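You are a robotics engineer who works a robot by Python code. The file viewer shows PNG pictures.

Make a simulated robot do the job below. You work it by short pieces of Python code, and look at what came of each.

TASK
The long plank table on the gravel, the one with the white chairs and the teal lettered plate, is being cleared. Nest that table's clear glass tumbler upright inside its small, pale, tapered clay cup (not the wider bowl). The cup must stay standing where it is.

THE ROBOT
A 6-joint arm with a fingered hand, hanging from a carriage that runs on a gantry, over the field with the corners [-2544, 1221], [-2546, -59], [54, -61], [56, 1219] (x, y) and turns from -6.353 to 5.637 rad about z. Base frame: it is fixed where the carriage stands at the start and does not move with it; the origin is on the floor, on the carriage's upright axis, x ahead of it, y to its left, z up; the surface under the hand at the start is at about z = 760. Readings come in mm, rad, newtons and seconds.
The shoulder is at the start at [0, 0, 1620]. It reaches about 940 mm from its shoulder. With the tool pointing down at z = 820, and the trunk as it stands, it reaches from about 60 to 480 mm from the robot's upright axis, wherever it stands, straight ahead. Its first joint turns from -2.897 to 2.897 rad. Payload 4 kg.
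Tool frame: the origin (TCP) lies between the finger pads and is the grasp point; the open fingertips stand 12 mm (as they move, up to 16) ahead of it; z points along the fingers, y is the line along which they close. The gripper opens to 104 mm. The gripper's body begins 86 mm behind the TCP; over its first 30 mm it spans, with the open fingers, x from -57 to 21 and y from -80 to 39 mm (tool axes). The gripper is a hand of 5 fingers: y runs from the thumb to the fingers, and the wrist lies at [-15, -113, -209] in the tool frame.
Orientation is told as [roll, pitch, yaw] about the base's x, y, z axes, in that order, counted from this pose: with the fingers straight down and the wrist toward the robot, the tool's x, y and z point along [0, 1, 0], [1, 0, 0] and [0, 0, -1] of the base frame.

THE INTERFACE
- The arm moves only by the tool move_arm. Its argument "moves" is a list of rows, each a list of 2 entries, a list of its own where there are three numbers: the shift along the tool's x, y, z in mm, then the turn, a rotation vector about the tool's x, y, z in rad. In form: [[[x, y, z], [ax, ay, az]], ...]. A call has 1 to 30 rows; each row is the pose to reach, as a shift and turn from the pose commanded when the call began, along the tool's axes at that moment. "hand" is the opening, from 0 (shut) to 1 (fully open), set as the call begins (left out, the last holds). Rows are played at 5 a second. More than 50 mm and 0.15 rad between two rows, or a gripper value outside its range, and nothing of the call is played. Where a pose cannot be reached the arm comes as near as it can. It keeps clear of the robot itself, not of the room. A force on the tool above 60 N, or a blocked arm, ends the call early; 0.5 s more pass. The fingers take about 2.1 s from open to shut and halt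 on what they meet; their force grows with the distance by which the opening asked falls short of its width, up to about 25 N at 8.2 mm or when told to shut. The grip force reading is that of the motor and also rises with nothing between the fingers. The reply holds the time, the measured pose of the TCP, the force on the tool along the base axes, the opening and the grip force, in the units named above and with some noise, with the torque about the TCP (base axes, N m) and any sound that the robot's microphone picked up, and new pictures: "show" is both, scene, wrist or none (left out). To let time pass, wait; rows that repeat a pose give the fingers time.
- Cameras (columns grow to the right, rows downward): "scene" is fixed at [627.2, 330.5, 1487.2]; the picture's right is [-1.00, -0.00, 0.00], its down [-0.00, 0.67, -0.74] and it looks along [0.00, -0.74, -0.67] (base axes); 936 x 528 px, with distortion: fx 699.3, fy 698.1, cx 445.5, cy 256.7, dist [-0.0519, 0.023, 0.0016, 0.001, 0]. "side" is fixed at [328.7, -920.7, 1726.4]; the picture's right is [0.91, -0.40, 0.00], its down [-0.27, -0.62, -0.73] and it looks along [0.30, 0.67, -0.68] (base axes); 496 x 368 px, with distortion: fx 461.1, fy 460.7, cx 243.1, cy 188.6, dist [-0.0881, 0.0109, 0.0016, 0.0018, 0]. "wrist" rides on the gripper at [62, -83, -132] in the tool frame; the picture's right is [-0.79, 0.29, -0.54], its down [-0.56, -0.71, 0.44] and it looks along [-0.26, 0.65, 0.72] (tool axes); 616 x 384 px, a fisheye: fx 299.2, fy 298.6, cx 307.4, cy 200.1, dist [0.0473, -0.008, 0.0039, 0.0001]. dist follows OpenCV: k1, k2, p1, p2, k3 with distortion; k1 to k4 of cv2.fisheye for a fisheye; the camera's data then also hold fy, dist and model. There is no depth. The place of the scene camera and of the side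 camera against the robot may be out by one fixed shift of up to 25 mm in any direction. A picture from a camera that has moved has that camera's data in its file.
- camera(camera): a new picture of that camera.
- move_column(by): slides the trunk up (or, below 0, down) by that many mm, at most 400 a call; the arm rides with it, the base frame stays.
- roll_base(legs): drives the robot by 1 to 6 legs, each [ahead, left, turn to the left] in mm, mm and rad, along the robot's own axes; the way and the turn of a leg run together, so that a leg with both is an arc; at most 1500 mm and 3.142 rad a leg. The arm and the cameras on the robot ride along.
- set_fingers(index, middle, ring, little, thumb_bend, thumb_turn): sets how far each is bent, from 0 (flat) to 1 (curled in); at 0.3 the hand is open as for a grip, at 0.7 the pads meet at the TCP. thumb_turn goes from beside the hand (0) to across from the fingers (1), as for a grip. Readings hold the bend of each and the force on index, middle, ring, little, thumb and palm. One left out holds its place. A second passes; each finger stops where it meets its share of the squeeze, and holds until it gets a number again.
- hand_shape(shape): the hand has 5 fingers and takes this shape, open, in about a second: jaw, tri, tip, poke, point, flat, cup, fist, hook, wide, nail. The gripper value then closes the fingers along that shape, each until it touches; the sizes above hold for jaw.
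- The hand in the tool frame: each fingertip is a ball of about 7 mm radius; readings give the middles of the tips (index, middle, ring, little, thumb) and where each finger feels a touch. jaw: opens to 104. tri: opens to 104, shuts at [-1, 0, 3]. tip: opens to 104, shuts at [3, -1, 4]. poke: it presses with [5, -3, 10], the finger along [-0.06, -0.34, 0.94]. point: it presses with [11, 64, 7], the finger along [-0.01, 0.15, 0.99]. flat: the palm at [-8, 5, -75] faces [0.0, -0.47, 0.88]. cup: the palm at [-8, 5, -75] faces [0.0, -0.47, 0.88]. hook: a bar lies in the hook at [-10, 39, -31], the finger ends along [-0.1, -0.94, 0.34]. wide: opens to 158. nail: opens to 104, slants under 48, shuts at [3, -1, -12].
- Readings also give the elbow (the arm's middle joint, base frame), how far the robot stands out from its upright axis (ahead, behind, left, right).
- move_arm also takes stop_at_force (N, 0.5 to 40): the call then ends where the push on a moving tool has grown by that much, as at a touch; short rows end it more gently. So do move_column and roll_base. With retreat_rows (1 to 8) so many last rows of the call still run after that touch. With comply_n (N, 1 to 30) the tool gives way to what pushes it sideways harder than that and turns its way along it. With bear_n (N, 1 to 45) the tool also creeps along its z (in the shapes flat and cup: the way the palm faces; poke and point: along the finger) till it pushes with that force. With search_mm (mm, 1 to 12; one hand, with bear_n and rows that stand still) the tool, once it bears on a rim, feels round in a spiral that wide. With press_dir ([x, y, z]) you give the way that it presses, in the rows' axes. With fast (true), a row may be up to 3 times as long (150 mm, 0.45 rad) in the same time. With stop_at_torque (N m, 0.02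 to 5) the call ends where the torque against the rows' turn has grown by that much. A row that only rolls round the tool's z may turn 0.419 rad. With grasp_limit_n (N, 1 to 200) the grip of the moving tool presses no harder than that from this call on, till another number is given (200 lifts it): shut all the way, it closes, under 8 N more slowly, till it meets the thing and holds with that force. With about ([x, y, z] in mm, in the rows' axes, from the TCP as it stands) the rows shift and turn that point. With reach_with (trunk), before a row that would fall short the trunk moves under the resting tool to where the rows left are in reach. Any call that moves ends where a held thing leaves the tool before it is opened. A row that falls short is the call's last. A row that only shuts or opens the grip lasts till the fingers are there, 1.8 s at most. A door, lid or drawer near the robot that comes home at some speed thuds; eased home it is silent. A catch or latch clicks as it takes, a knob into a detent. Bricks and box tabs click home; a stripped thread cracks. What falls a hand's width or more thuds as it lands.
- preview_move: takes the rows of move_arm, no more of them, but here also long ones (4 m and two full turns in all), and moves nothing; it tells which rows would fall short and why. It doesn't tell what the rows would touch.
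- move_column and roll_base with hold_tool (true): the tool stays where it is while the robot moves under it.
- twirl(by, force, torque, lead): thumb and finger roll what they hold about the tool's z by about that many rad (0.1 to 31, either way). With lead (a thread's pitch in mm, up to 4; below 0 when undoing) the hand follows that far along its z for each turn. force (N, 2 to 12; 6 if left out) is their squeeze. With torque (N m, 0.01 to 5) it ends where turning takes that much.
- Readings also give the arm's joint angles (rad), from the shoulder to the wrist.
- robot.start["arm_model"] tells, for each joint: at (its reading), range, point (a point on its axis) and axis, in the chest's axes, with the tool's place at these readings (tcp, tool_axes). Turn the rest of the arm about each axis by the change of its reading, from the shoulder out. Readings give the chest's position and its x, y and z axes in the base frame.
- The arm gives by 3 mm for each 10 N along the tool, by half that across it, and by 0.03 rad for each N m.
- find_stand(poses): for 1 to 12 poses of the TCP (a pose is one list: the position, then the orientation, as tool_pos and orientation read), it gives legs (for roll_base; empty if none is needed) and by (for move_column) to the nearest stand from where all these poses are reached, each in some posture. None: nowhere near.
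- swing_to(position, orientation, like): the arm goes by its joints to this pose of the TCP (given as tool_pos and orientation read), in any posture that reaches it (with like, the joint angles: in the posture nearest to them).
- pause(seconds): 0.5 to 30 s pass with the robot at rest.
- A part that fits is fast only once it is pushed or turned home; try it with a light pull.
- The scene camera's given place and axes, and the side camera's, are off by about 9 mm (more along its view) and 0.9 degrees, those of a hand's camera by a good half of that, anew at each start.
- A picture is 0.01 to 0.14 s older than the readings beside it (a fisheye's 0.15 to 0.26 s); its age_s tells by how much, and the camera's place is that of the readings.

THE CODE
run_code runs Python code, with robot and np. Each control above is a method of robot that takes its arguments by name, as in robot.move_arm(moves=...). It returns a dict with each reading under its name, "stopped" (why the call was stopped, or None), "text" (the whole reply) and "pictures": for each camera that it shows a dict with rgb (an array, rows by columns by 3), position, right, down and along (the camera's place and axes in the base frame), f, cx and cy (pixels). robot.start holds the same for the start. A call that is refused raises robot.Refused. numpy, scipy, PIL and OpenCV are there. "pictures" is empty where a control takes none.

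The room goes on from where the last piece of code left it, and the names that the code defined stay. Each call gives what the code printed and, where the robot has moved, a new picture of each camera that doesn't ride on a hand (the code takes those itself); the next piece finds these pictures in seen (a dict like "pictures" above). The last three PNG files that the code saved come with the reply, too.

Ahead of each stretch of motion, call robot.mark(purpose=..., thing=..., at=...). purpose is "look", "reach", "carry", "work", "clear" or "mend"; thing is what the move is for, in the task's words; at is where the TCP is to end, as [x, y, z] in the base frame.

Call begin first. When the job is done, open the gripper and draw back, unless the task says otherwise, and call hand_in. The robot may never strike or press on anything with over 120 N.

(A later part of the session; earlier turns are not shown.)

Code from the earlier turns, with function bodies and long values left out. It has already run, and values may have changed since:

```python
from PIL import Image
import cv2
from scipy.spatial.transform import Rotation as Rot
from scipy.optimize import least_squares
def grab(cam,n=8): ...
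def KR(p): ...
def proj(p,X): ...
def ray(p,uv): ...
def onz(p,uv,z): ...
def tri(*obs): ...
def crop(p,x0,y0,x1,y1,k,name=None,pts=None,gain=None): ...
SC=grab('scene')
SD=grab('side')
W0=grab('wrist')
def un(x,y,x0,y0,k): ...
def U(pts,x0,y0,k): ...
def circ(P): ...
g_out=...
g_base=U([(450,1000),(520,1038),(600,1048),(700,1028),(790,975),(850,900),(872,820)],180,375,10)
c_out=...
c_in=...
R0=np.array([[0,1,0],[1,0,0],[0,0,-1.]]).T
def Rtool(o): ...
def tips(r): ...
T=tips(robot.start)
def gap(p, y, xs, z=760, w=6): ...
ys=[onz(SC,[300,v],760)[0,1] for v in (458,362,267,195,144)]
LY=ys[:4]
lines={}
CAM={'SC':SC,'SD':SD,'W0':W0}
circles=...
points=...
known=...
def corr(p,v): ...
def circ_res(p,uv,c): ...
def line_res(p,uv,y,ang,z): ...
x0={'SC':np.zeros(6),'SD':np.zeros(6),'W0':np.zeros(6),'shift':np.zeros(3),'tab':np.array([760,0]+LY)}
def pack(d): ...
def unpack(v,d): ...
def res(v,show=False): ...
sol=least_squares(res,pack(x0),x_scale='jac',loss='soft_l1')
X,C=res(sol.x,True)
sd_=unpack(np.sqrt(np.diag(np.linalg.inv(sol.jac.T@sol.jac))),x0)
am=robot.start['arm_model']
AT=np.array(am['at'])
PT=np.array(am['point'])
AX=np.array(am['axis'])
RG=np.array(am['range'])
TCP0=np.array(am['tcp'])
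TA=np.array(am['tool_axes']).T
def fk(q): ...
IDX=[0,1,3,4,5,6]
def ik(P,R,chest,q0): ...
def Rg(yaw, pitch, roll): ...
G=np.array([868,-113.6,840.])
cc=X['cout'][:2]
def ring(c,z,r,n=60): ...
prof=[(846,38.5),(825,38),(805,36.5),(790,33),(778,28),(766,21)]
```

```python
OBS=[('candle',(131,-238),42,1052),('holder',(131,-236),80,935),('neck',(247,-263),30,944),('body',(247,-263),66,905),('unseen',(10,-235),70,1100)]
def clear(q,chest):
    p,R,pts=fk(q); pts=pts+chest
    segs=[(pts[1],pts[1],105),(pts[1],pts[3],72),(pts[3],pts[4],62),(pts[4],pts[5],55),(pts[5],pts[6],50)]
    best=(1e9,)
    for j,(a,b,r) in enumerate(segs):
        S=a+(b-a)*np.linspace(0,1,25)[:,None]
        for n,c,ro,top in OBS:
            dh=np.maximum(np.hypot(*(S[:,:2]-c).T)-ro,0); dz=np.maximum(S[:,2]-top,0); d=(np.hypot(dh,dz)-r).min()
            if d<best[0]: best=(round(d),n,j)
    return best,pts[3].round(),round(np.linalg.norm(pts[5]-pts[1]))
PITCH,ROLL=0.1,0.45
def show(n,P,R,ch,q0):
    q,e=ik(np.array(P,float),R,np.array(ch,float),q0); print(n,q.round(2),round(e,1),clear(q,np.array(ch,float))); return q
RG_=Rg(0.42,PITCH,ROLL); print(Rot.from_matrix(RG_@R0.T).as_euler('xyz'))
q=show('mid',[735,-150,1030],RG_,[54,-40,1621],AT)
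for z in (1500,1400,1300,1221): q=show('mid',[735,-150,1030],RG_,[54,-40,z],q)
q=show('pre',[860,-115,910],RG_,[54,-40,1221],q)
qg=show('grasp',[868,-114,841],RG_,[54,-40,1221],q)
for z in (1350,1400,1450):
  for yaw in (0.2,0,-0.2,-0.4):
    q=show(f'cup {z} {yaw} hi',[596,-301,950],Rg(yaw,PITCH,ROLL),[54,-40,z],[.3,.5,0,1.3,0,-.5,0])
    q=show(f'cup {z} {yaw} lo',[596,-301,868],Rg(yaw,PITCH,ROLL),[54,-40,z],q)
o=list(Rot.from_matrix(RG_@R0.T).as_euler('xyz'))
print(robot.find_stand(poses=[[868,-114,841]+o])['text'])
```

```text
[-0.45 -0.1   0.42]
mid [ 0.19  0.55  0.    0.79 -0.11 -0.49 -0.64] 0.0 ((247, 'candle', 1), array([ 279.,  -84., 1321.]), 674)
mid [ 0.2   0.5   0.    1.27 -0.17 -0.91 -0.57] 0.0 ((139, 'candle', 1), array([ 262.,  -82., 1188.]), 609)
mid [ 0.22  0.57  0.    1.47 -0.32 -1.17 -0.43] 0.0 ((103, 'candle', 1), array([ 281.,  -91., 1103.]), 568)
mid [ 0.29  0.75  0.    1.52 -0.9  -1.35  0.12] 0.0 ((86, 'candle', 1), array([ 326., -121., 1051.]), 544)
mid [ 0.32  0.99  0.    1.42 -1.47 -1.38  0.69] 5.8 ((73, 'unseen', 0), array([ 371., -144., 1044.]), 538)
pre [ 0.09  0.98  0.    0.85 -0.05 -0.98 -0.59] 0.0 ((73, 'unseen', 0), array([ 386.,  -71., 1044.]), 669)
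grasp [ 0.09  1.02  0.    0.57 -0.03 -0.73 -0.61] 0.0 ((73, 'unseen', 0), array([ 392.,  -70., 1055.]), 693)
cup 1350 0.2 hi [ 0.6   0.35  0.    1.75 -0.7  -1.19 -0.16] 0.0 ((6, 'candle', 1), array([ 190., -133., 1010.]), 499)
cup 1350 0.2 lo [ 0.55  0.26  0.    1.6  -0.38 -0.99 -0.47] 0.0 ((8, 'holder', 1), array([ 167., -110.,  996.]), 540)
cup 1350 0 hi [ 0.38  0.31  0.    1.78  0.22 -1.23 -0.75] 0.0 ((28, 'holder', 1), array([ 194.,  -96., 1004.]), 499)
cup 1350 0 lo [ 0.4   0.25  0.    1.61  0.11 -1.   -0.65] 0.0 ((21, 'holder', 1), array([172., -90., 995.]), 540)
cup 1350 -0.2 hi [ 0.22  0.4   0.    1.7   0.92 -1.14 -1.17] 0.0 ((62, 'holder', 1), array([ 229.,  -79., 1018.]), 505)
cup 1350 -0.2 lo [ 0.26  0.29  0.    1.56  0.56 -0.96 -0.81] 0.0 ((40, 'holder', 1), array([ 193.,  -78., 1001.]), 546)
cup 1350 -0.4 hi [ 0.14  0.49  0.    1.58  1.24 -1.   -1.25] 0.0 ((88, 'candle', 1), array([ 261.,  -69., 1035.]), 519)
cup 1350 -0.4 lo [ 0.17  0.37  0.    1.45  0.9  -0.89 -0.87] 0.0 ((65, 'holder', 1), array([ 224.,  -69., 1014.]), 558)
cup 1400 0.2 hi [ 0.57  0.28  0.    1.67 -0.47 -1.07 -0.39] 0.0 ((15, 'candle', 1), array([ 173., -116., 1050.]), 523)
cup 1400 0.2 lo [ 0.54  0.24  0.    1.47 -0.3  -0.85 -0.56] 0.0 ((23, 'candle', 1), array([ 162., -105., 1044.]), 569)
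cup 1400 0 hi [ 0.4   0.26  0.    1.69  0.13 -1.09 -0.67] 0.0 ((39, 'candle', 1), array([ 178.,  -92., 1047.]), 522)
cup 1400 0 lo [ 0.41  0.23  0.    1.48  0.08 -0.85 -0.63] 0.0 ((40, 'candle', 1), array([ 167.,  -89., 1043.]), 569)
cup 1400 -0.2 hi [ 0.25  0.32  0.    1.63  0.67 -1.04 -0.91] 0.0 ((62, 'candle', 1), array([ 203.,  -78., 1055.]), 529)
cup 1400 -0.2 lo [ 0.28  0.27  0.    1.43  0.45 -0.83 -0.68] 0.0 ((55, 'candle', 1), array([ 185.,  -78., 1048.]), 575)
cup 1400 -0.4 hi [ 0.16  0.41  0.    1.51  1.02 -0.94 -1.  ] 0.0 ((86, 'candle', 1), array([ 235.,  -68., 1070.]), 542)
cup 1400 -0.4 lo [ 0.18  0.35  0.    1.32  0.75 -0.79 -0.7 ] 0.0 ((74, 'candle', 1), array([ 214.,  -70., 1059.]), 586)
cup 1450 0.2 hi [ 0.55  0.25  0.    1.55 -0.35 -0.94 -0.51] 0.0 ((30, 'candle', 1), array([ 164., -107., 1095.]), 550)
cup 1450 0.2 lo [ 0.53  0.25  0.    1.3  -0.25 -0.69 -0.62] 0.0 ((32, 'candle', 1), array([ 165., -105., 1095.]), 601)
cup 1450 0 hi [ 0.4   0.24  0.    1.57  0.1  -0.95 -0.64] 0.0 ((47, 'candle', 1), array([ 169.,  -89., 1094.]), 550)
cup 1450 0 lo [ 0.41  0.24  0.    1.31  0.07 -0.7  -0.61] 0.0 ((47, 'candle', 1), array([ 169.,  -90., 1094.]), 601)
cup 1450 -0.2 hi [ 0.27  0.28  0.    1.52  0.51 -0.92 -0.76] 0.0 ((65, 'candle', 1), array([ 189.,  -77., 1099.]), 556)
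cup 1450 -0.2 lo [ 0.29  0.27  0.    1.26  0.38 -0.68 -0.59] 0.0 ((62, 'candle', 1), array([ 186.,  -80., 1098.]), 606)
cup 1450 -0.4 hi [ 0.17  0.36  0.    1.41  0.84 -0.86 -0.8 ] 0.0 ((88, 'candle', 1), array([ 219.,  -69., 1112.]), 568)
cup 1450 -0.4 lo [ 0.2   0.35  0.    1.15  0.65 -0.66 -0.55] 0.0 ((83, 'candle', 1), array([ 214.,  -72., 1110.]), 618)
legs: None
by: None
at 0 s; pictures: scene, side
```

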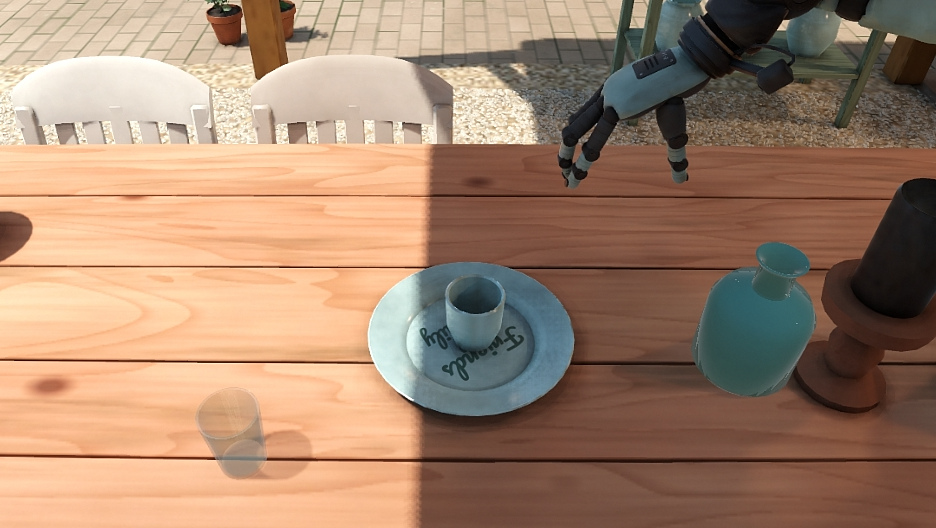

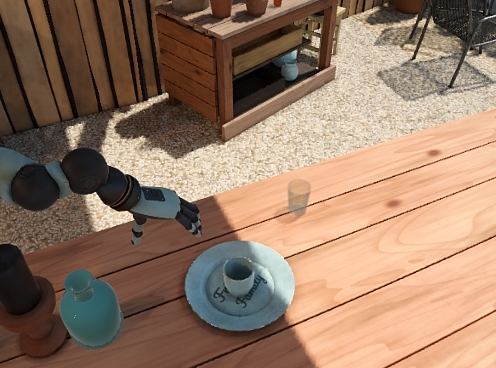

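```python
def eul(R): return [float(v) for v in Rot.from_matrix(R@R0.T).as_euler('xyz')]
def row(P0,Ra,P,R): return [[float(v) for v in Ra.T@(np.array(P)-P0)],[float(v) for v in Rot.from_matrix(Ra.T@R).as_rotvec()]]
P0=np.array([440,-290,1039.2]); 
# same posture relative to the present shoulder
for dx in (-20,-10,0,5,10,20):
    P=np.array([868-54+dx,-114+40,841+400])
    q,e=ik(P,RG_,np.array([0,0,1621.]),qg)
    print(dx,q.round(2),round(e,1),clear(q,np.array([0,0,1621.]))[2], robot.preview_move(moves=[row(P0,R0,P,RG_)])['text'])
for pitch,roll in ((0.1,0.45),(0.1,0.55),(0.15,0.5),(0.2,0.4),(0.2,0.5),(0.1,0.65),(0.3,0)):
    R=Rg(0,pitch,roll); w=R@(TA.T@(PT[5]-TCP0)); yaw=np.arctan2(-74,814)-np.arctan2(-w[1],-w[0])
    print(pitch,roll,round(yaw,2),robot.find_stand(poses=[[868,-114,841]+eul(Rg(yaw,pitch,roll))])['text'].replace('\n',' '))
```

```text
-20 [ 0.09  0.9   0.    0.81 -0.04 -0.85 -0.6 ] 0.0 674 every row is in reach
fingertips at the last pose, as now bent (base frame): [[843.0, -42.0, 1240.0], [851.0, -59.0, 1248.0], [857.0, -75.0, 1261.0], [857.0, -91.0, 1287.0], [740.0, -98.0, 1234.0]]
-10 [ 0.09  0.95  0.    0.7  -0.04 -0.8  -0.61] 0.0 683 every row is in reach
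fingertips at the last pose, as now bent (base frame): [[853.0, -42.0, 1240.0], [861.0, -59.0, 1248.0], [867.0, -75.0, 1261.0], [867.0, -91.0, 1287.0], [750.0, -98.0, 1234.0]]
0 [ 0.09  1.02  0.    0.57 -0.03 -0.73 -0.61] 0.0 693 every row is in reach
fingertips at the last pose, as now bent (base frame): [[863.0, -42.0, 1240.0], [871.0, -59.0, 1248.0], [877.0, -75.0, 1261.0], [877.0, -91.0, 1287.0], [760.0, -98.0, 1234.0]]
5 [ 0.09  1.06  0.    0.49 -0.03 -0.69 -0.61] 0.0 697 every row is in reach
fingertips at the last pose, as now bent (base frame): [[868.0, -42.0, 1240.0], [876.0, -59.0, 1248.0], [882.0, -75.0, 1261.0], [882.0, -91.0, 1287.0], [765.0, -98.0, 1234.0]]
10 [ 0.09  1.12  0.    0.35 -0.03 -0.62 -0.61] 0.0 702 every row is in reach
fingertips at the last pose, as now bent (base frame): [[873.0, -42.0, 1240.0], [881.0, -59.0, 1248.0], [887.0, -75.0, 1261.0], [887.0, -91.0, 1287.0], [770.0, -98.0, 1234.0]]
20 [ 0.09  1.19  0.    0.21 -0.03 -0.53 -0.62] 6.6 704 would fall short: row 1 (row 1: the arm is stretched; short by 11.0 mm and 0.017 rad; the last pose is in reach with the trunk moved by -50.0 mm; with reach_with the robot looks for a place from which the rows are in reach)
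fingertips at the last pose, as now bent (base frame): [[883.0, -42.0, 1240.0], [891.0, -59.0, 1248.0], [897.0, -75.0, 1261.0], [897.0, -91.0, 1287.0], [780.0, -98.0, 1234.0]]
0.1 0.45 0.44 legs: None by: None
0.1 0.55 0.54 legs: [[54.5, 0.3, 0.0]] by: -500.0
0.15 0.5 0.46 legs: [[54.5, 0.3, 0.0]] by: -500.0
0.2 0.4 0.33 legs: [[54.5, 0.3, 0.0]] by: -500.0
0.2 0.5 0.44 legs: [[54.5, 0.3, 0.0]] by: -500.0
0.1 0.65 0.63 legs: [[54.5, 0.3, 0.0]] by: -500.0
0.3 0 -0.18 legs: [[54.5, 0.3, 0.0]] by: -500.0
at 0 s; pictures: scene, side
```

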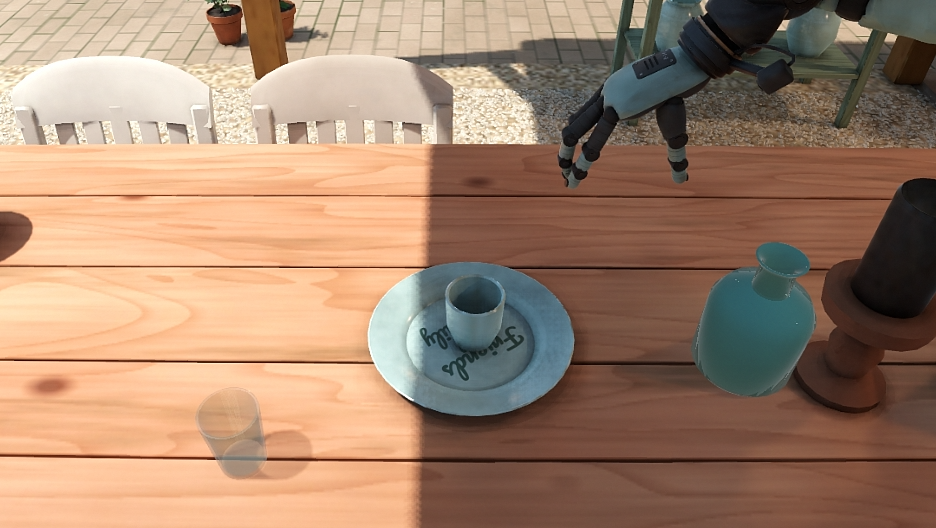

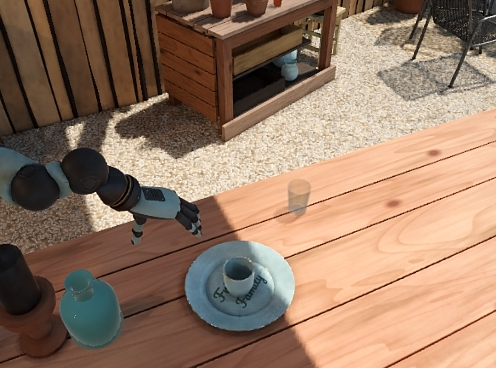

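```python
PITCH,ROLL,YAW=0.1,0.55,0.53
RG_=Rg(YAW,PITCH,ROLL)
def interp(Pa,Ra,Pb,Rb,s): return np.array(Pa)+(np.array(Pb)-np.array(Pa))*s, Ra@Rot.from_rotvec(Rot.from_matrix(Ra.T@Rb).as_rotvec()*s).as_matrix()
MID=np.array([783,-122,1075.]); q=AT
for s in np.linspace(0,1,6):
    P,R=interp([494,-290,1039],R0,MID,RG_,s); q=show('go',P,R,[54,0,1621],q)
for z in (1520,1420,1320,1270,1221): q=show('hold',MID,RG_,[54,0,z],q)
for s in np.linspace(0,1,4):
    P,R=interp(MID,RG_,[866,-114,900],RG_,s); q=show('in',P,R,[54,0,1221],q)
qg=show('grasp',[868,-114,841],RG_,[54,0,1221],q)
for z,yaw in ((1350,-0.1),(1350,-0.25),(1400,-0.1)):
  q=qg
  for s in np.linspace(0,1,6):
    P,R=interp([868,-114,841+z-1221],RG_,[596,-301,950],Rg(yaw,PITCH,ROLL),s); q=show(f'carry {z} {yaw}',P,R,[54,0,z],q)
  q=show('low',[596,-301,868],Rg(yaw,PITCH,ROLL),[54,0,z],q)
```

```text
go [ 0.89  0.31  0.    1.31 -0.94 -0.95  0.05] 0.0 ((135, 'unseen', 1), array([ 147., -116., 1274.]), 582)
go [ 0.72  0.31  0.    1.31 -0.73 -0.91 -0.11] 0.0 ((149, 'unseen', 1), array([ 166.,  -99., 1274.]), 589)
go [ 0.56  0.34  0.    1.26 -0.53 -0.85 -0.29] 0.0 ((171, 'unseen', 1), array([ 191.,  -86., 1279.]), 603)
go [ 0.42  0.41  0.    1.15 -0.37 -0.76 -0.46] 0.0 ((202, 'unseen', 1), array([ 223.,  -76., 1292.]), 625)
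go [ 0.3   0.52  0.    0.97 -0.24 -0.64 -0.62] 0.0 ((244, 'candle', 1), array([ 264.,  -65., 1314.]), 653)
go [ 0.2   0.69  0.    0.66 -0.15 -0.45 -0.76] 0.0 ((303, 'candle', 1), array([ 317.,  -54., 1356.]), 686)
hold [ 0.21  0.63  0.    1.09 -0.21 -0.81 -0.68] 0.0 ((208, 'candle', 1), array([ 300.,  -53., 1238.]), 637)
hold [ 0.23  0.69  0.    1.3  -0.33 -1.07 -0.56] 0.0 ((165, 'candle', 1), array([ 315.,  -60., 1154.]), 601)
hold [ 0.26  0.83  0.    1.37 -0.63 -1.26 -0.26] 0.0 ((140, 'candle', 1), array([ 347.,  -79., 1096.]), 581)
hold [ 0.29  0.95  0.    1.34 -0.9  -1.31 -0.  ] 0.0 ((129, 'candle', 1), array([ 368.,  -94., 1082.]), 577)
hold [ 0.31  1.08  0.    1.28 -1.16 -1.33  0.25] 0.0 ((103, 'unseen', 0), array([ 387., -106., 1079.]), 577)
in [ 0.31  1.08  0.    1.28 -1.16 -1.33  0.25] 0.0 ((103, 'unseen', 0), array([ 387., -106., 1079.]), 577)
in [ 0.24  0.96  0.    1.25 -0.59 -1.27 -0.29] 0.0 ((103, 'unseen', 0), array([ 374.,  -79., 1036.]), 604)
in [ 0.19  0.93  0.    1.09 -0.29 -1.1  -0.56] 0.0 ((103, 'unseen', 0), array([ 372.,  -63., 1027.]), 636)
in [ 0.17  0.98  0.    0.8  -0.17 -0.87 -0.68] 0.0 ((103, 'unseen', 0), array([ 382.,  -56., 1043.]), 673)
grasp [ 0.16  0.99  0.    0.6  -0.14 -0.68 -0.72] 0.0 ((103, 'unseen', 0), array([ 384.,  -55., 1046.]), 690)
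carry 1350 -0.1 [ 0.16  0.99  0.    0.6  -0.14 -0.68 -0.72] 0.0 ((197, 'unseen', 0), array([ 384.,  -55., 1175.]), 690)
carry 1350 -0.1 [ 0.19  0.76  0.    1.03 -0.05 -0.89 -0.71] 0.0 ((154, 'candle', 1), array([ 336.,  -55., 1105.]), 647)
carry 1350 -0.1 [ 0.22  0.62  0.    1.28  0.08 -1.   -0.76] 0.0 ((125, 'candle', 1), array([ 297.,  -55., 1066.]), 607)
carry 1350 -0.1 [ 0.25  0.51  0.    1.46  0.25 -1.06 -0.85] 0.0 ((107, 'candle', 1), array([ 264.,  -54., 1041.]), 571)
carry 1350 -0.1 [ 0.29  0.43  0.    1.59  0.43 -1.09 -0.96] 0.0 ((86, 'holder', 1), array([ 236.,  -54., 1024.]), 541)
carry 1350 -0.1 [ 0.33  0.36  0.    1.7   0.6  -1.11 -1.07] 0.0 ((70, 'holder', 1), array([ 213.,  -55., 1012.]), 515)
low [ 0.37  0.29  0.    1.53  0.37 -0.9  -0.84] 0.0 ((59, 'holder', 1), array([ 188.,  -51., 1001.]), 556)
carry 1350 -0.25 [ 0.16  0.99  0.    0.6  -0.14 -0.68 -0.72] 0.0 ((197, 'unseen', 0), array([ 384.,  -55., 1175.]), 690)
carry 1350 -0.25 [ 0.18  0.77  0.    1.03  0.01 -0.89 -0.72] 0.0 ((157, 'candle', 1), array([ 337.,  -51., 1105.]), 647)
carry 1350 -0.25 [ 0.19  0.63  0.    1.27  0.22 -0.99 -0.81] 0.0 ((133, 'candle', 1), array([ 301.,  -47., 1068.]), 608)
carry 1350 -0.25 [ 0.2   0.54  0.    1.43  0.47 -1.03 -0.94] 0.0 ((119, 'candle', 1), array([ 274.,  -44., 1046.]), 575)
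carry 1350 -0.25 [ 0.21  0.47  0.    1.54  0.72 -1.04 -1.09] 0.0 ((106, 'holder', 1), array([ 254.,  -43., 1033.]), 546)
carry 1350 -0.25 [ 0.25  0.43  0.    1.62  0.94 -1.02 -1.21] 0.0 ((92, 'holder', 1), array([ 239.,  -46., 1024.]), 523)
low [ 0.28  0.34  0.    1.46  0.65 -0.86 -0.9 ] 0.0 ((75, 'holder', 1), array([ 209.,  -44., 1008.]), 564)
carry 1400 -0.1 [ 0.16  0.99  0.    0.6  -0.14 -0.68 -0.72] 0.0 ((236, 'candle', 1), array([ 384.,  -55., 1225.]), 690)
carry 1400 -0.1 [ 0.19  0.76  0.    1.01 -0.05 -0.86 -0.71] 0.0 ((178, 'candle', 1), array([ 335.,  -55., 1154.]), 650)
carry 1400 -0.1 [ 0.22  0.61  0.    1.24  0.08 -0.94 -0.75] 0.0 ((140, 'candle', 1), array([ 294.,  -55., 1113.]), 614)
carry 1400 -0.1 [ 0.26  0.49  0.    1.4   0.21 -0.98 -0.81] 0.0 ((113, 'candle', 1), array([ 257.,  -54., 1086.]), 583)
carry 1400 -0.1 [ 0.3   0.39  0.    1.52  0.34 -0.99 -0.86] 0.0 ((94, 'candle', 1), array([ 224.,  -53., 1067.]), 558)
carry 1400 -0.1 [ 0.36  0.31  0.    1.6   0.44 -0.98 -0.9 ] 0.0 ((82, 'candle', 1), array([ 195.,  -52., 1053.]), 539)
low [ 0.38  0.28  0.    1.39  0.31 -0.76 -0.76] 0.0 ((80, 'candle', 1), array([ 184.,  -51., 1049.]), 585)
at 0 s; pictures: none, as the robot has not moved
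```

```python
LOG=[]
def brief(r):
    LOG.append(r)
    for k in ('stopped','time_s','tool_pos','orientation','contact_force','moment','grip_width','finger_force','bend','finger forces','fingertips','joint angles','elbow','chest position','robot x, y, heading'):
        print(k,r.get(k))
    extra=[l for l in r['text'].split('\n') if l.split(':')[0] not in robot.start]
    print(extra)
robot.mark(purpose='reach',thing='clear glass tumbler',at=[868,-114,841])
r=robot.hand_shape(shape='tri'); brief(r)
r=robot.roll_base(legs=[[55,0,0]]); brief(r)
```

```text
stopped None
time_s 0.9
tool_pos [440.0, -290.0, 1039.3]
orientation [-0.001, 0.001, -0.001]
contact_force [-0.4, 0.3, -0.8]
moment [-0.01, -0.02, -0.06]
grip_width 103.7
finger_force 0.0
bend [0.3, 0.3, 0.92, 0.92, 0.3, 0.98]
finger forces [0.0, 0.0, 0.0, 0.0, 0.0, 0.0]
fingertips [[10.7, 58.0, 3.1], [-9.9, 59.3, 3.3], [-26.1, -8.3, -49.4], [-42.2, -10.8, -55.4], [-0.6, -59.7, 1.9]]
joint angles [0.894, 0.304, 0.0, 1.314, -0.944, -0.953, 0.061]
elbow [92.4, -114.0, 1272.6]
chest position [0.6, 0.6, 1621.1]
robot x, y, heading [-0.8, 1.9, 0.003]
[]
stopped None
time_s 1.7
tool_pos [497.7, -289.7, 1040.1]
orientation [-0.001, 0.001, -0.001]
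contact_force [0.7, 0.0, 0.3]
moment [0.04, 0.05, -0.01]
grip_width 103.7
finger_force 0.0
bend [0.3, 0.3, 0.95, 0.96, 0.3, 0.98]
finger forces [0.0, 0.0, 0.0, 0.0, 0.0, 0.1]
fingertips [[10.7, 58.0, 3.1], [-9.9, 59.3, 3.3], [-26.2, -6.7, -55.3], [-41.9, -9.7, -62.6], [0.9, -60.5, 1.9]]
joint angles [0.894, 0.304, 0.0, 1.312, -0.942, -0.953, 0.061]
elbow [149.6, -116.0, 1274.0]
chest position [58.2, -0.6, 1620.3]
robot x, y, heading [57.1, -0.1, 0.003]
[]
at 2 s; pictures: scene, side
```

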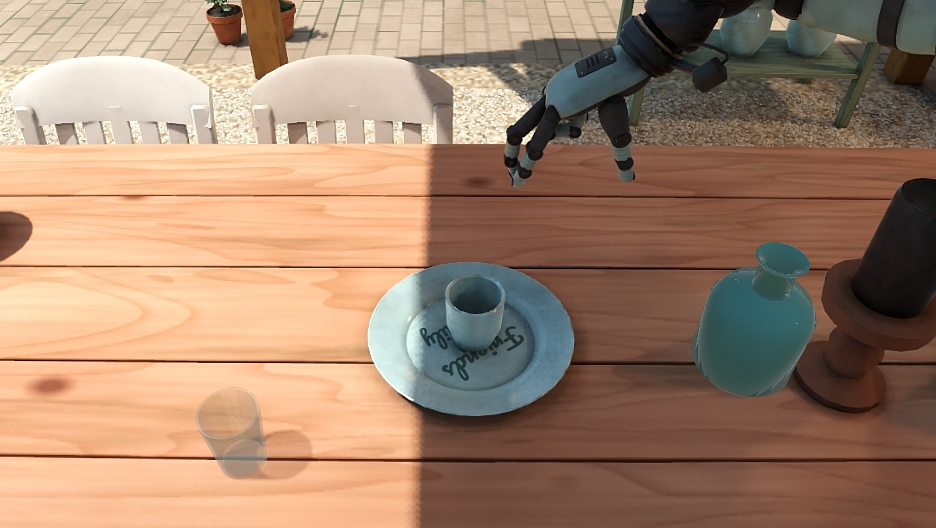

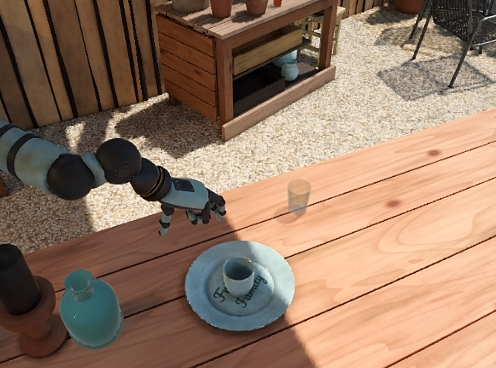

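```python
SNAP={}
def snap(name,r):
    SNAP[name]={'r':r,'SC':grab('scene',5),'SD':grab('side',5),'W':grab('wrist',5)}
    return SNAP[name]
snap('s1',r)
def pose(r): return np.array(r['tool_pos'],float),Rtool(r['orientation'])
def ease(n): 
    t=np.arange(1,n+1)/n; return (1-np.cos(np.pi*t))/2*.7+.3*t
def rows_line(Pa,Ra,Pb,Rb,n):
    return [row(Pa,Ra,*interp(Pa,Ra,Pb,Rb,s)) for s in ease(n)]
Pa,Ra=pose(r)
MID=np.array([787,-116,1075.]); RM=Rg(0.47,PITCH,ROLL)
q=show('mid',MID,RM,[57,0,1620],[.2,.7,0,.7,0,-.5,-.7]); q=show('mid',MID,RM,[57,0,1220],[.2,1,0,1.3,0,-1.3,-.7])
rows=rows_line(Pa,Ra,MID,RM,12)
pv=robot.preview_move(moves=rows)['text']; print(pv)
if pv.startswith('every row'):
    r=robot.move_arm(moves=rows); brief(r)
    s=snap('s2',r); crop(s['W'],0,0,616,384,2,'w.png')
```

```text
mid [ 0.16  0.68  0.    0.68 -0.07 -0.46 -0.74] 0.0 ((306, 'candle', 1), array([ 320.,  -44., 1353.]), 685)
mid [ 0.08  0.99  0.    1.41  0.48 -1.49 -1.19] 6.1 ((103, 'unseen', 0), array([ 390.,  -27., 1044.]), 577)
every row is in reach
fingertips at the last pose, as now bent (base frame): [[834.0, -82.0, 1073.0], [842.0, -98.0, 1083.0], [771.0, -115.0, 1134.0], [771.0, -126.0, 1148.0], [733.0, -143.0, 1067.0]]
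stopped None
time_s 4.5
tool_pos [785.2, -115.3, 1073.5]
orientation [-0.55, -0.097, 0.466]
contact_force [0.4, 0.4, -0.3]
moment [0.02, 0.03, 0.01]
grip_width 103.7
finger_force 0.0
bend [0.3, 0.3, 0.95, 0.96, 0.3, 0.98]
finger forces [0.0, 0.0, 0.0, 0.0, 0.1, 0.1]
fingertips [[10.7, 58.0, 3.1], [-9.9, 59.3, 3.3], [-26.2, -6.7, -55.3], [-41.9, -9.7, -62.6], [0.9, -60.5, 1.9]]
joint angles [0.162, 0.695, 0.0, 0.654, -0.061, -0.447, -0.742]
elbow [322.6, -45.2, 1358.1]
chest position [54.6, -0.2, 1620.1]
robot x, y, heading [51.5, -4.1, -0.005]
["joints allow a turn about the tool's z of: [0.698, -0.349]"]
at 5 s; pictures: scene, side, w.png
```

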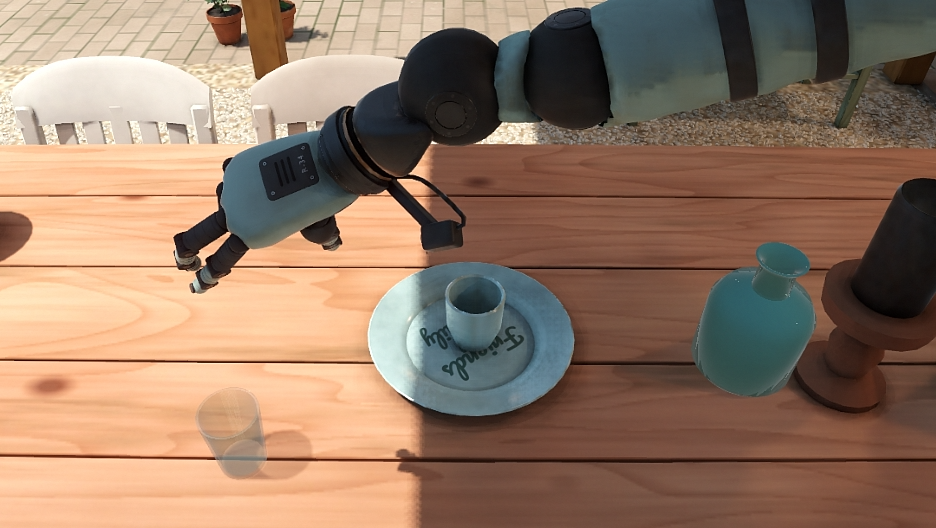

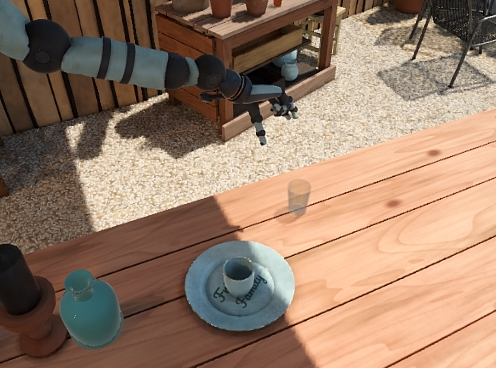

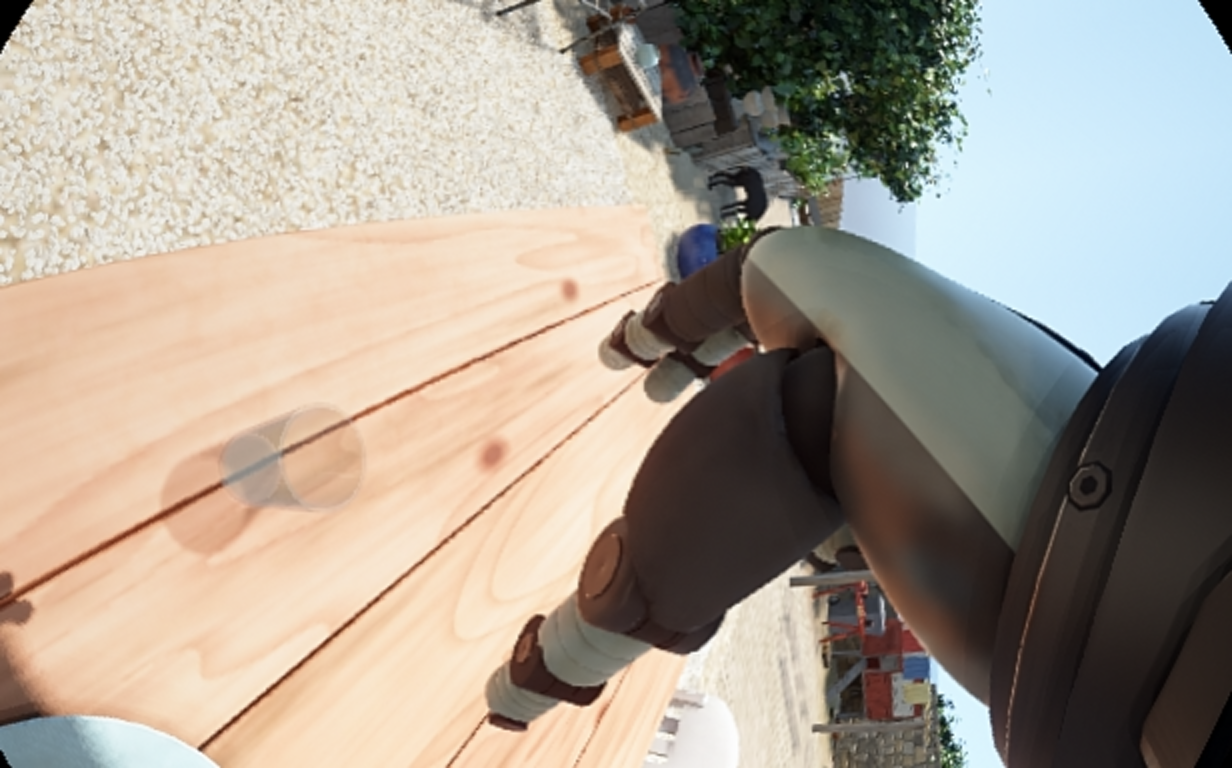

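```python
def cam(s,k): 
    if k=='W': return corr(s['W'],X['W0'])
    c=dict(C[k]); c['rgb']=s[k]['rgb']; return c
def gl(c=None,n=60):
    g=X['grim']; b=X['gbase']; return np.vstack([ring(g[:2],g[2],g[3],n),ring(b[:2],b[2],b[3],n)])
s=SNAP['s2']; W=cam(s,'W')
crop(W,95,185,200,270,11,'a.png',pts=proj(W,gl()),gain=2.5)
T2=tips(s['r']); print(proj(W,[X['knot1'],X['knot2']])*2+.5)
crop(cam(s,'SC'),160,190,360,310,7,'b.png',pts=proj(C['SC'],T2))
crop(cam(s,'SD'),235,80,315,160,12,'c.png',pts=proj(C['SD'],T2))
Pa,Ra=pose(r); q=np.array(r['joint angles'])
for z in (1620,1520,1420,1380,1340): q=show('hold',Pa,Ra,[55,0,z],q)
for s_ in np.linspace(0,1,4):
    P,R=interp(Pa-[0,0,120],Ra,[866,-114,900],Rg(0.5,PITCH,ROLL),s_); q=show('in',P,R,[55,0,1220],q)
```

```text
[[493.02493168 453.28465704]
 [569.97069064 289.27428108]]
hold [ 0.16  0.69  0.    0.66 -0.06 -0.45 -0.74] 0.0 ((307, 'candle', 1), array([ 320.,  -43., 1354.]), 686)
hold [ 0.16  0.63  0.    1.09 -0.08 -0.81 -0.71] 0.0 ((215, 'candle', 1), array([ 302.,  -41., 1237.]), 638)
hold [ 0.17  0.68  0.    1.31 -0.13 -1.08 -0.66] 0.0 ((174, 'candle', 1), array([ 317.,  -45., 1151.]), 602)
hold [ 0.18  0.72  0.    1.36 -0.17 -1.18 -0.62] 0.0 ((164, 'candle', 1), array([ 327.,  -48., 1122.]), 591)
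hold [ 0.18  0.77  0.    1.4  -0.23 -1.26 -0.56] 0.0 ((154, 'candle', 1), array([ 339.,  -53., 1097.]), 584)
in [ 0.18  0.77  0.    1.4  -0.23 -1.26 -0.56] 0.0 ((102, 'unseen', 0), array([339., -53., 977.]), 584)
in [ 0.17  0.82  0.    1.24 -0.17 -1.15 -0.62] 0.0 ((102, 'unseen', 0), array([351., -51., 991.]), 613)
in [ 0.16  0.88  0.    1.06 -0.14 -1.03 -0.66] 0.0 ((102, 'unseen', 0), array([ 365.,  -51., 1010.]), 642)
in [ 0.16  0.97  0.    0.82 -0.12 -0.89 -0.69] 0.0 ((102, 'unseen', 0), array([ 383.,  -51., 1040.]), 672)
at 5 s; pictures: a.png, b.png, c.png
```

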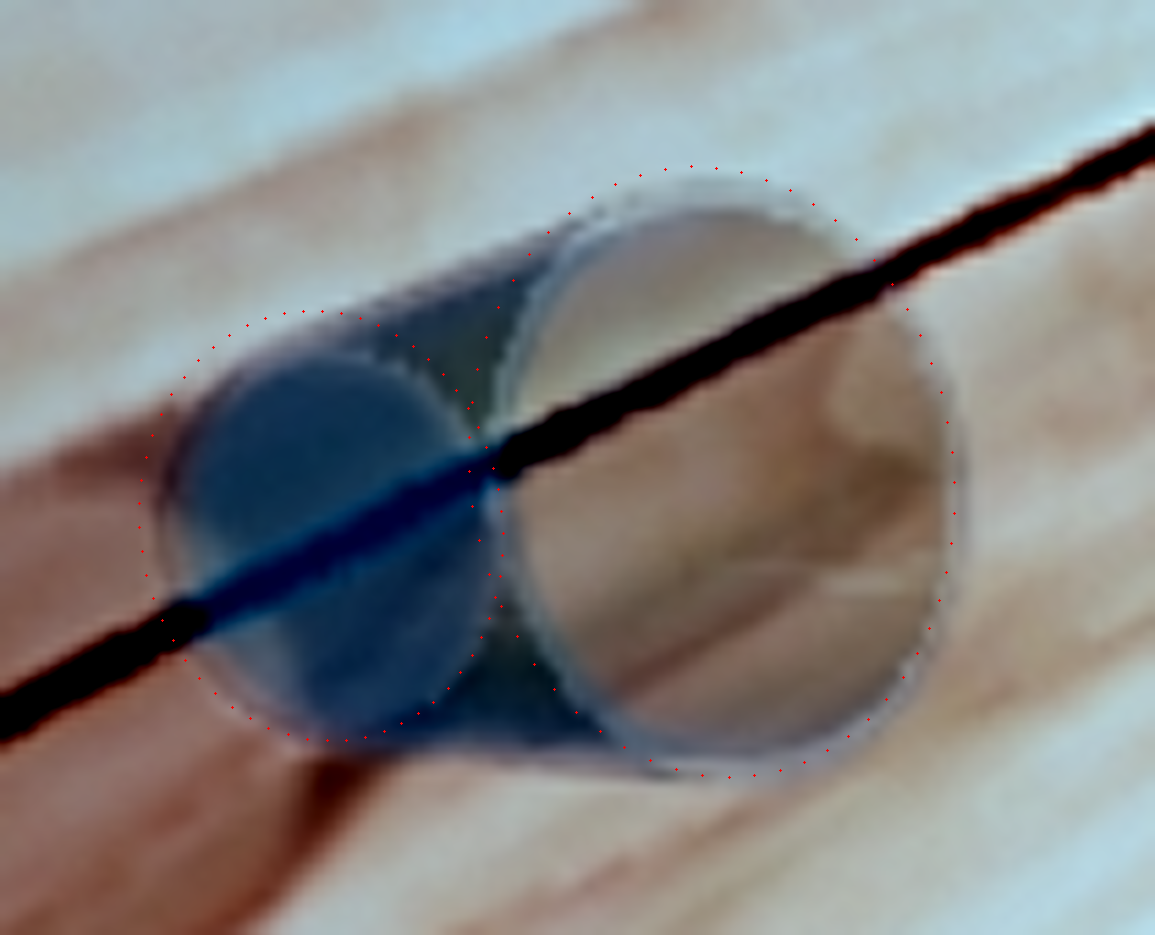

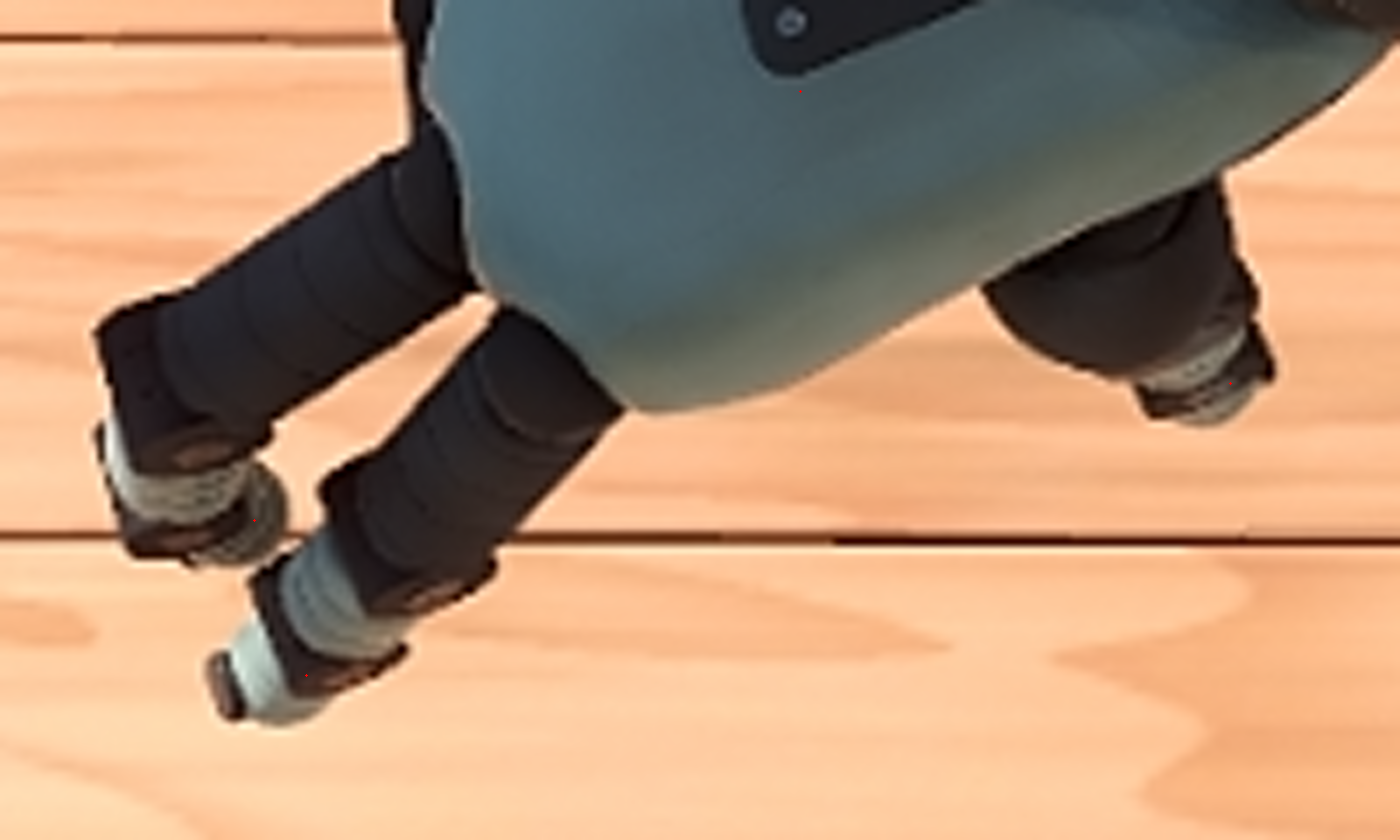

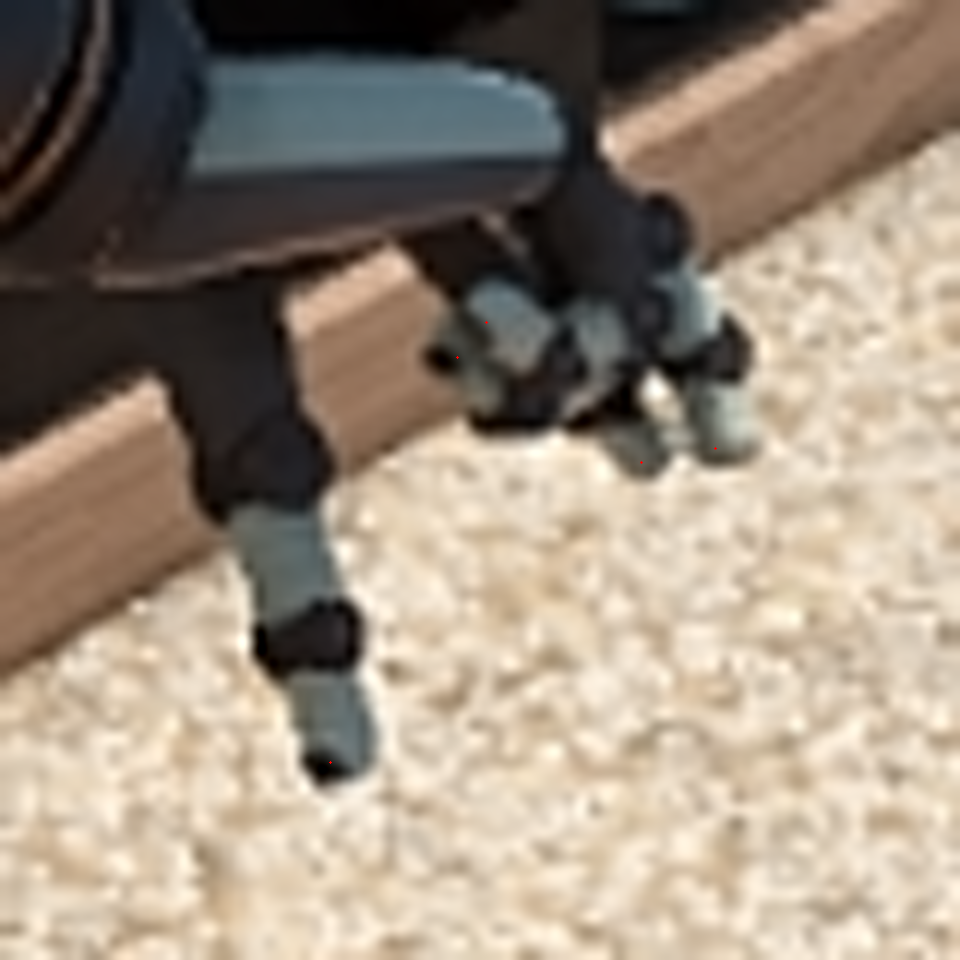

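```python
r=robot.move_column(by=-280,hold_tool=True); brief(r)
if not r['stopped'] and abs(r['chest position'][2]-1340)<15:
    r=robot.move_column(by=-120); brief(r)
    s=snap('s3',r); W=cam(s,'W'); crop(W,0,0,616,384,2,'w.png',pts=proj(W,gl()))
```

```text
stopped None
time_s 9.3
tool_pos [784.8, -115.6, 1072.7]
orientation [-0.55, -0.097, 0.466]
contact_force [0.1, 0.5, 0.4]
moment [0.01, 0.03, 0.02]
grip_width 103.7
finger_force 0.0
bend [0.3, 0.3, 0.95, 0.96, 0.3, 0.98]
finger forces [0.0, 0.0, 0.0, 0.1, 0.1, 0.0]
fingertips [[10.7, 58.0, 3.1], [-9.9, 59.3, 3.3], [-26.2, -6.7, -55.3], [-41.9, -9.7, -62.6], [0.9, -60.5, 1.9]]
joint angles [0.187, 0.771, 0.0, 1.395, -0.244, -1.257, -0.55]
elbow [338.0, -53.7, 1098.1]
chest position [53.0, 0.3, 1341.4]
robot x, y, heading [51.5, -4.1, -0.005]
[]
stopped None
time_s 11.3
tool_pos [784.2, -116.4, 952.9]
orientation [-0.55, -0.097, 0.466]
contact_force [1.0, 0.9, -0.6]
moment [0.0, 0.03, -0.01]
grip_width 103.7
finger_force 0.1
bend [0.3, 0.3, 0.95, 0.96, 0.3, 0.98]
finger forces [0.1, 0.0, 0.0, 0.0, 0.0, 0.0]
fingertips [[10.7, 58.0, 3.1], [-9.9, 59.3, 3.3], [-26.2, -6.7, -55.3], [-41.9, -9.7, -62.6], [0.9, -60.5, 1.9]]
joint angles [0.188, 0.773, 0.0, 1.396, -0.248, -1.258, -0.546]
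elbow [339.2, -55.7, 979.3]
chest position [55.2, -0.1, 1220.8]
robot x, y, heading [51.5, -4.1, -0.005]
[]
at 11 s; pictures: scene, side, w.png
```

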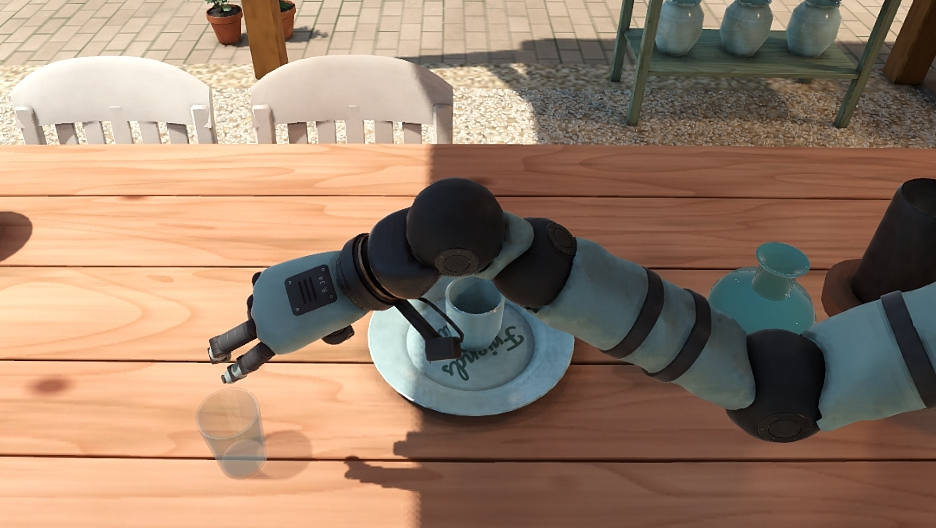

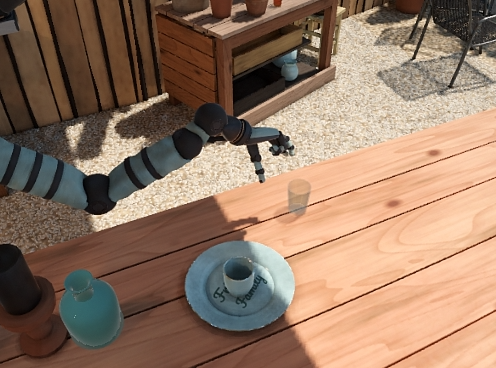

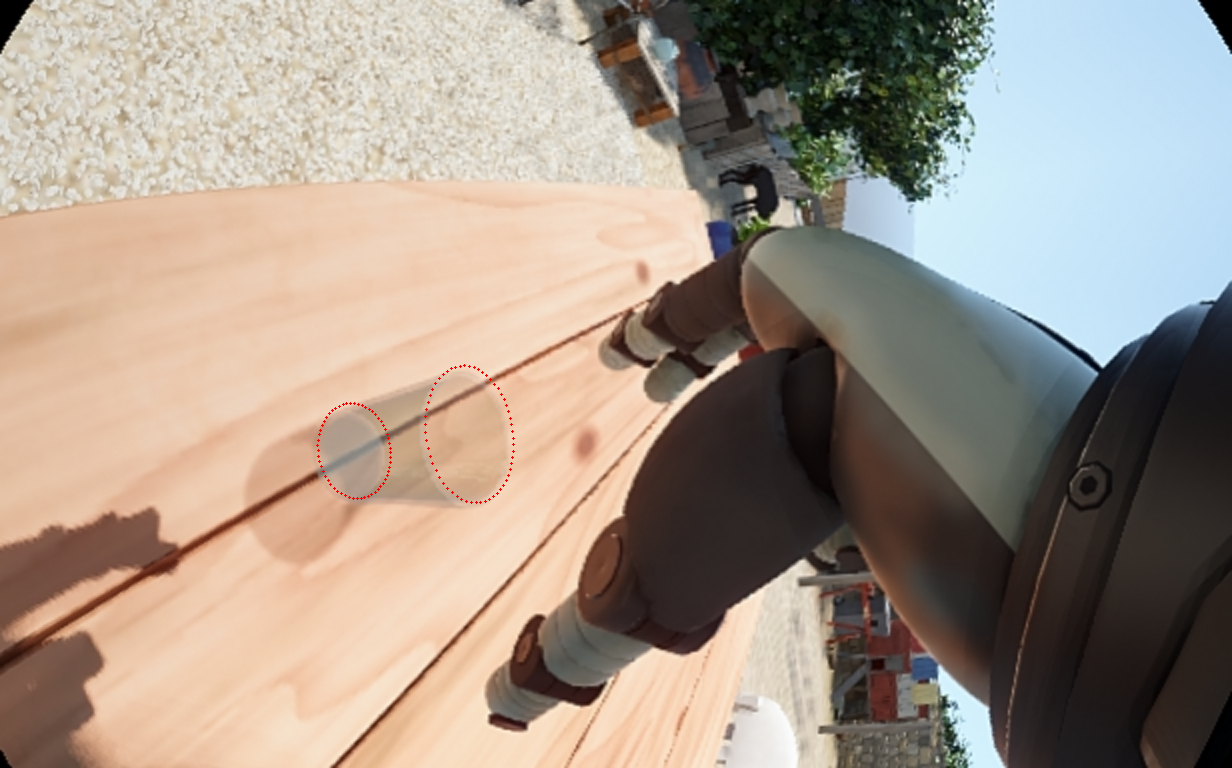

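```python
s=SNAP['s3']; W=cam(s,'W')
crop(W,145,170,270,265,10,'a.png',gain=3)
T3=tips(s['r'])
crop(cam(s,'SC'),190,300,370,400,8,'b.png',pts=proj(C['SC'],T3))
crop(cam(s,'SD'),240,120,320,200,12,'c.png',pts=proj(C['SD'],T3))
print(proj(W,[X['knot1'],X['knot2']])*2+.5)
```

```text
[[590.68879321 441.67754293]
 [645.93555797 271.22574986]]
at 11 s; pictures: a.png, b.png, c.png
```

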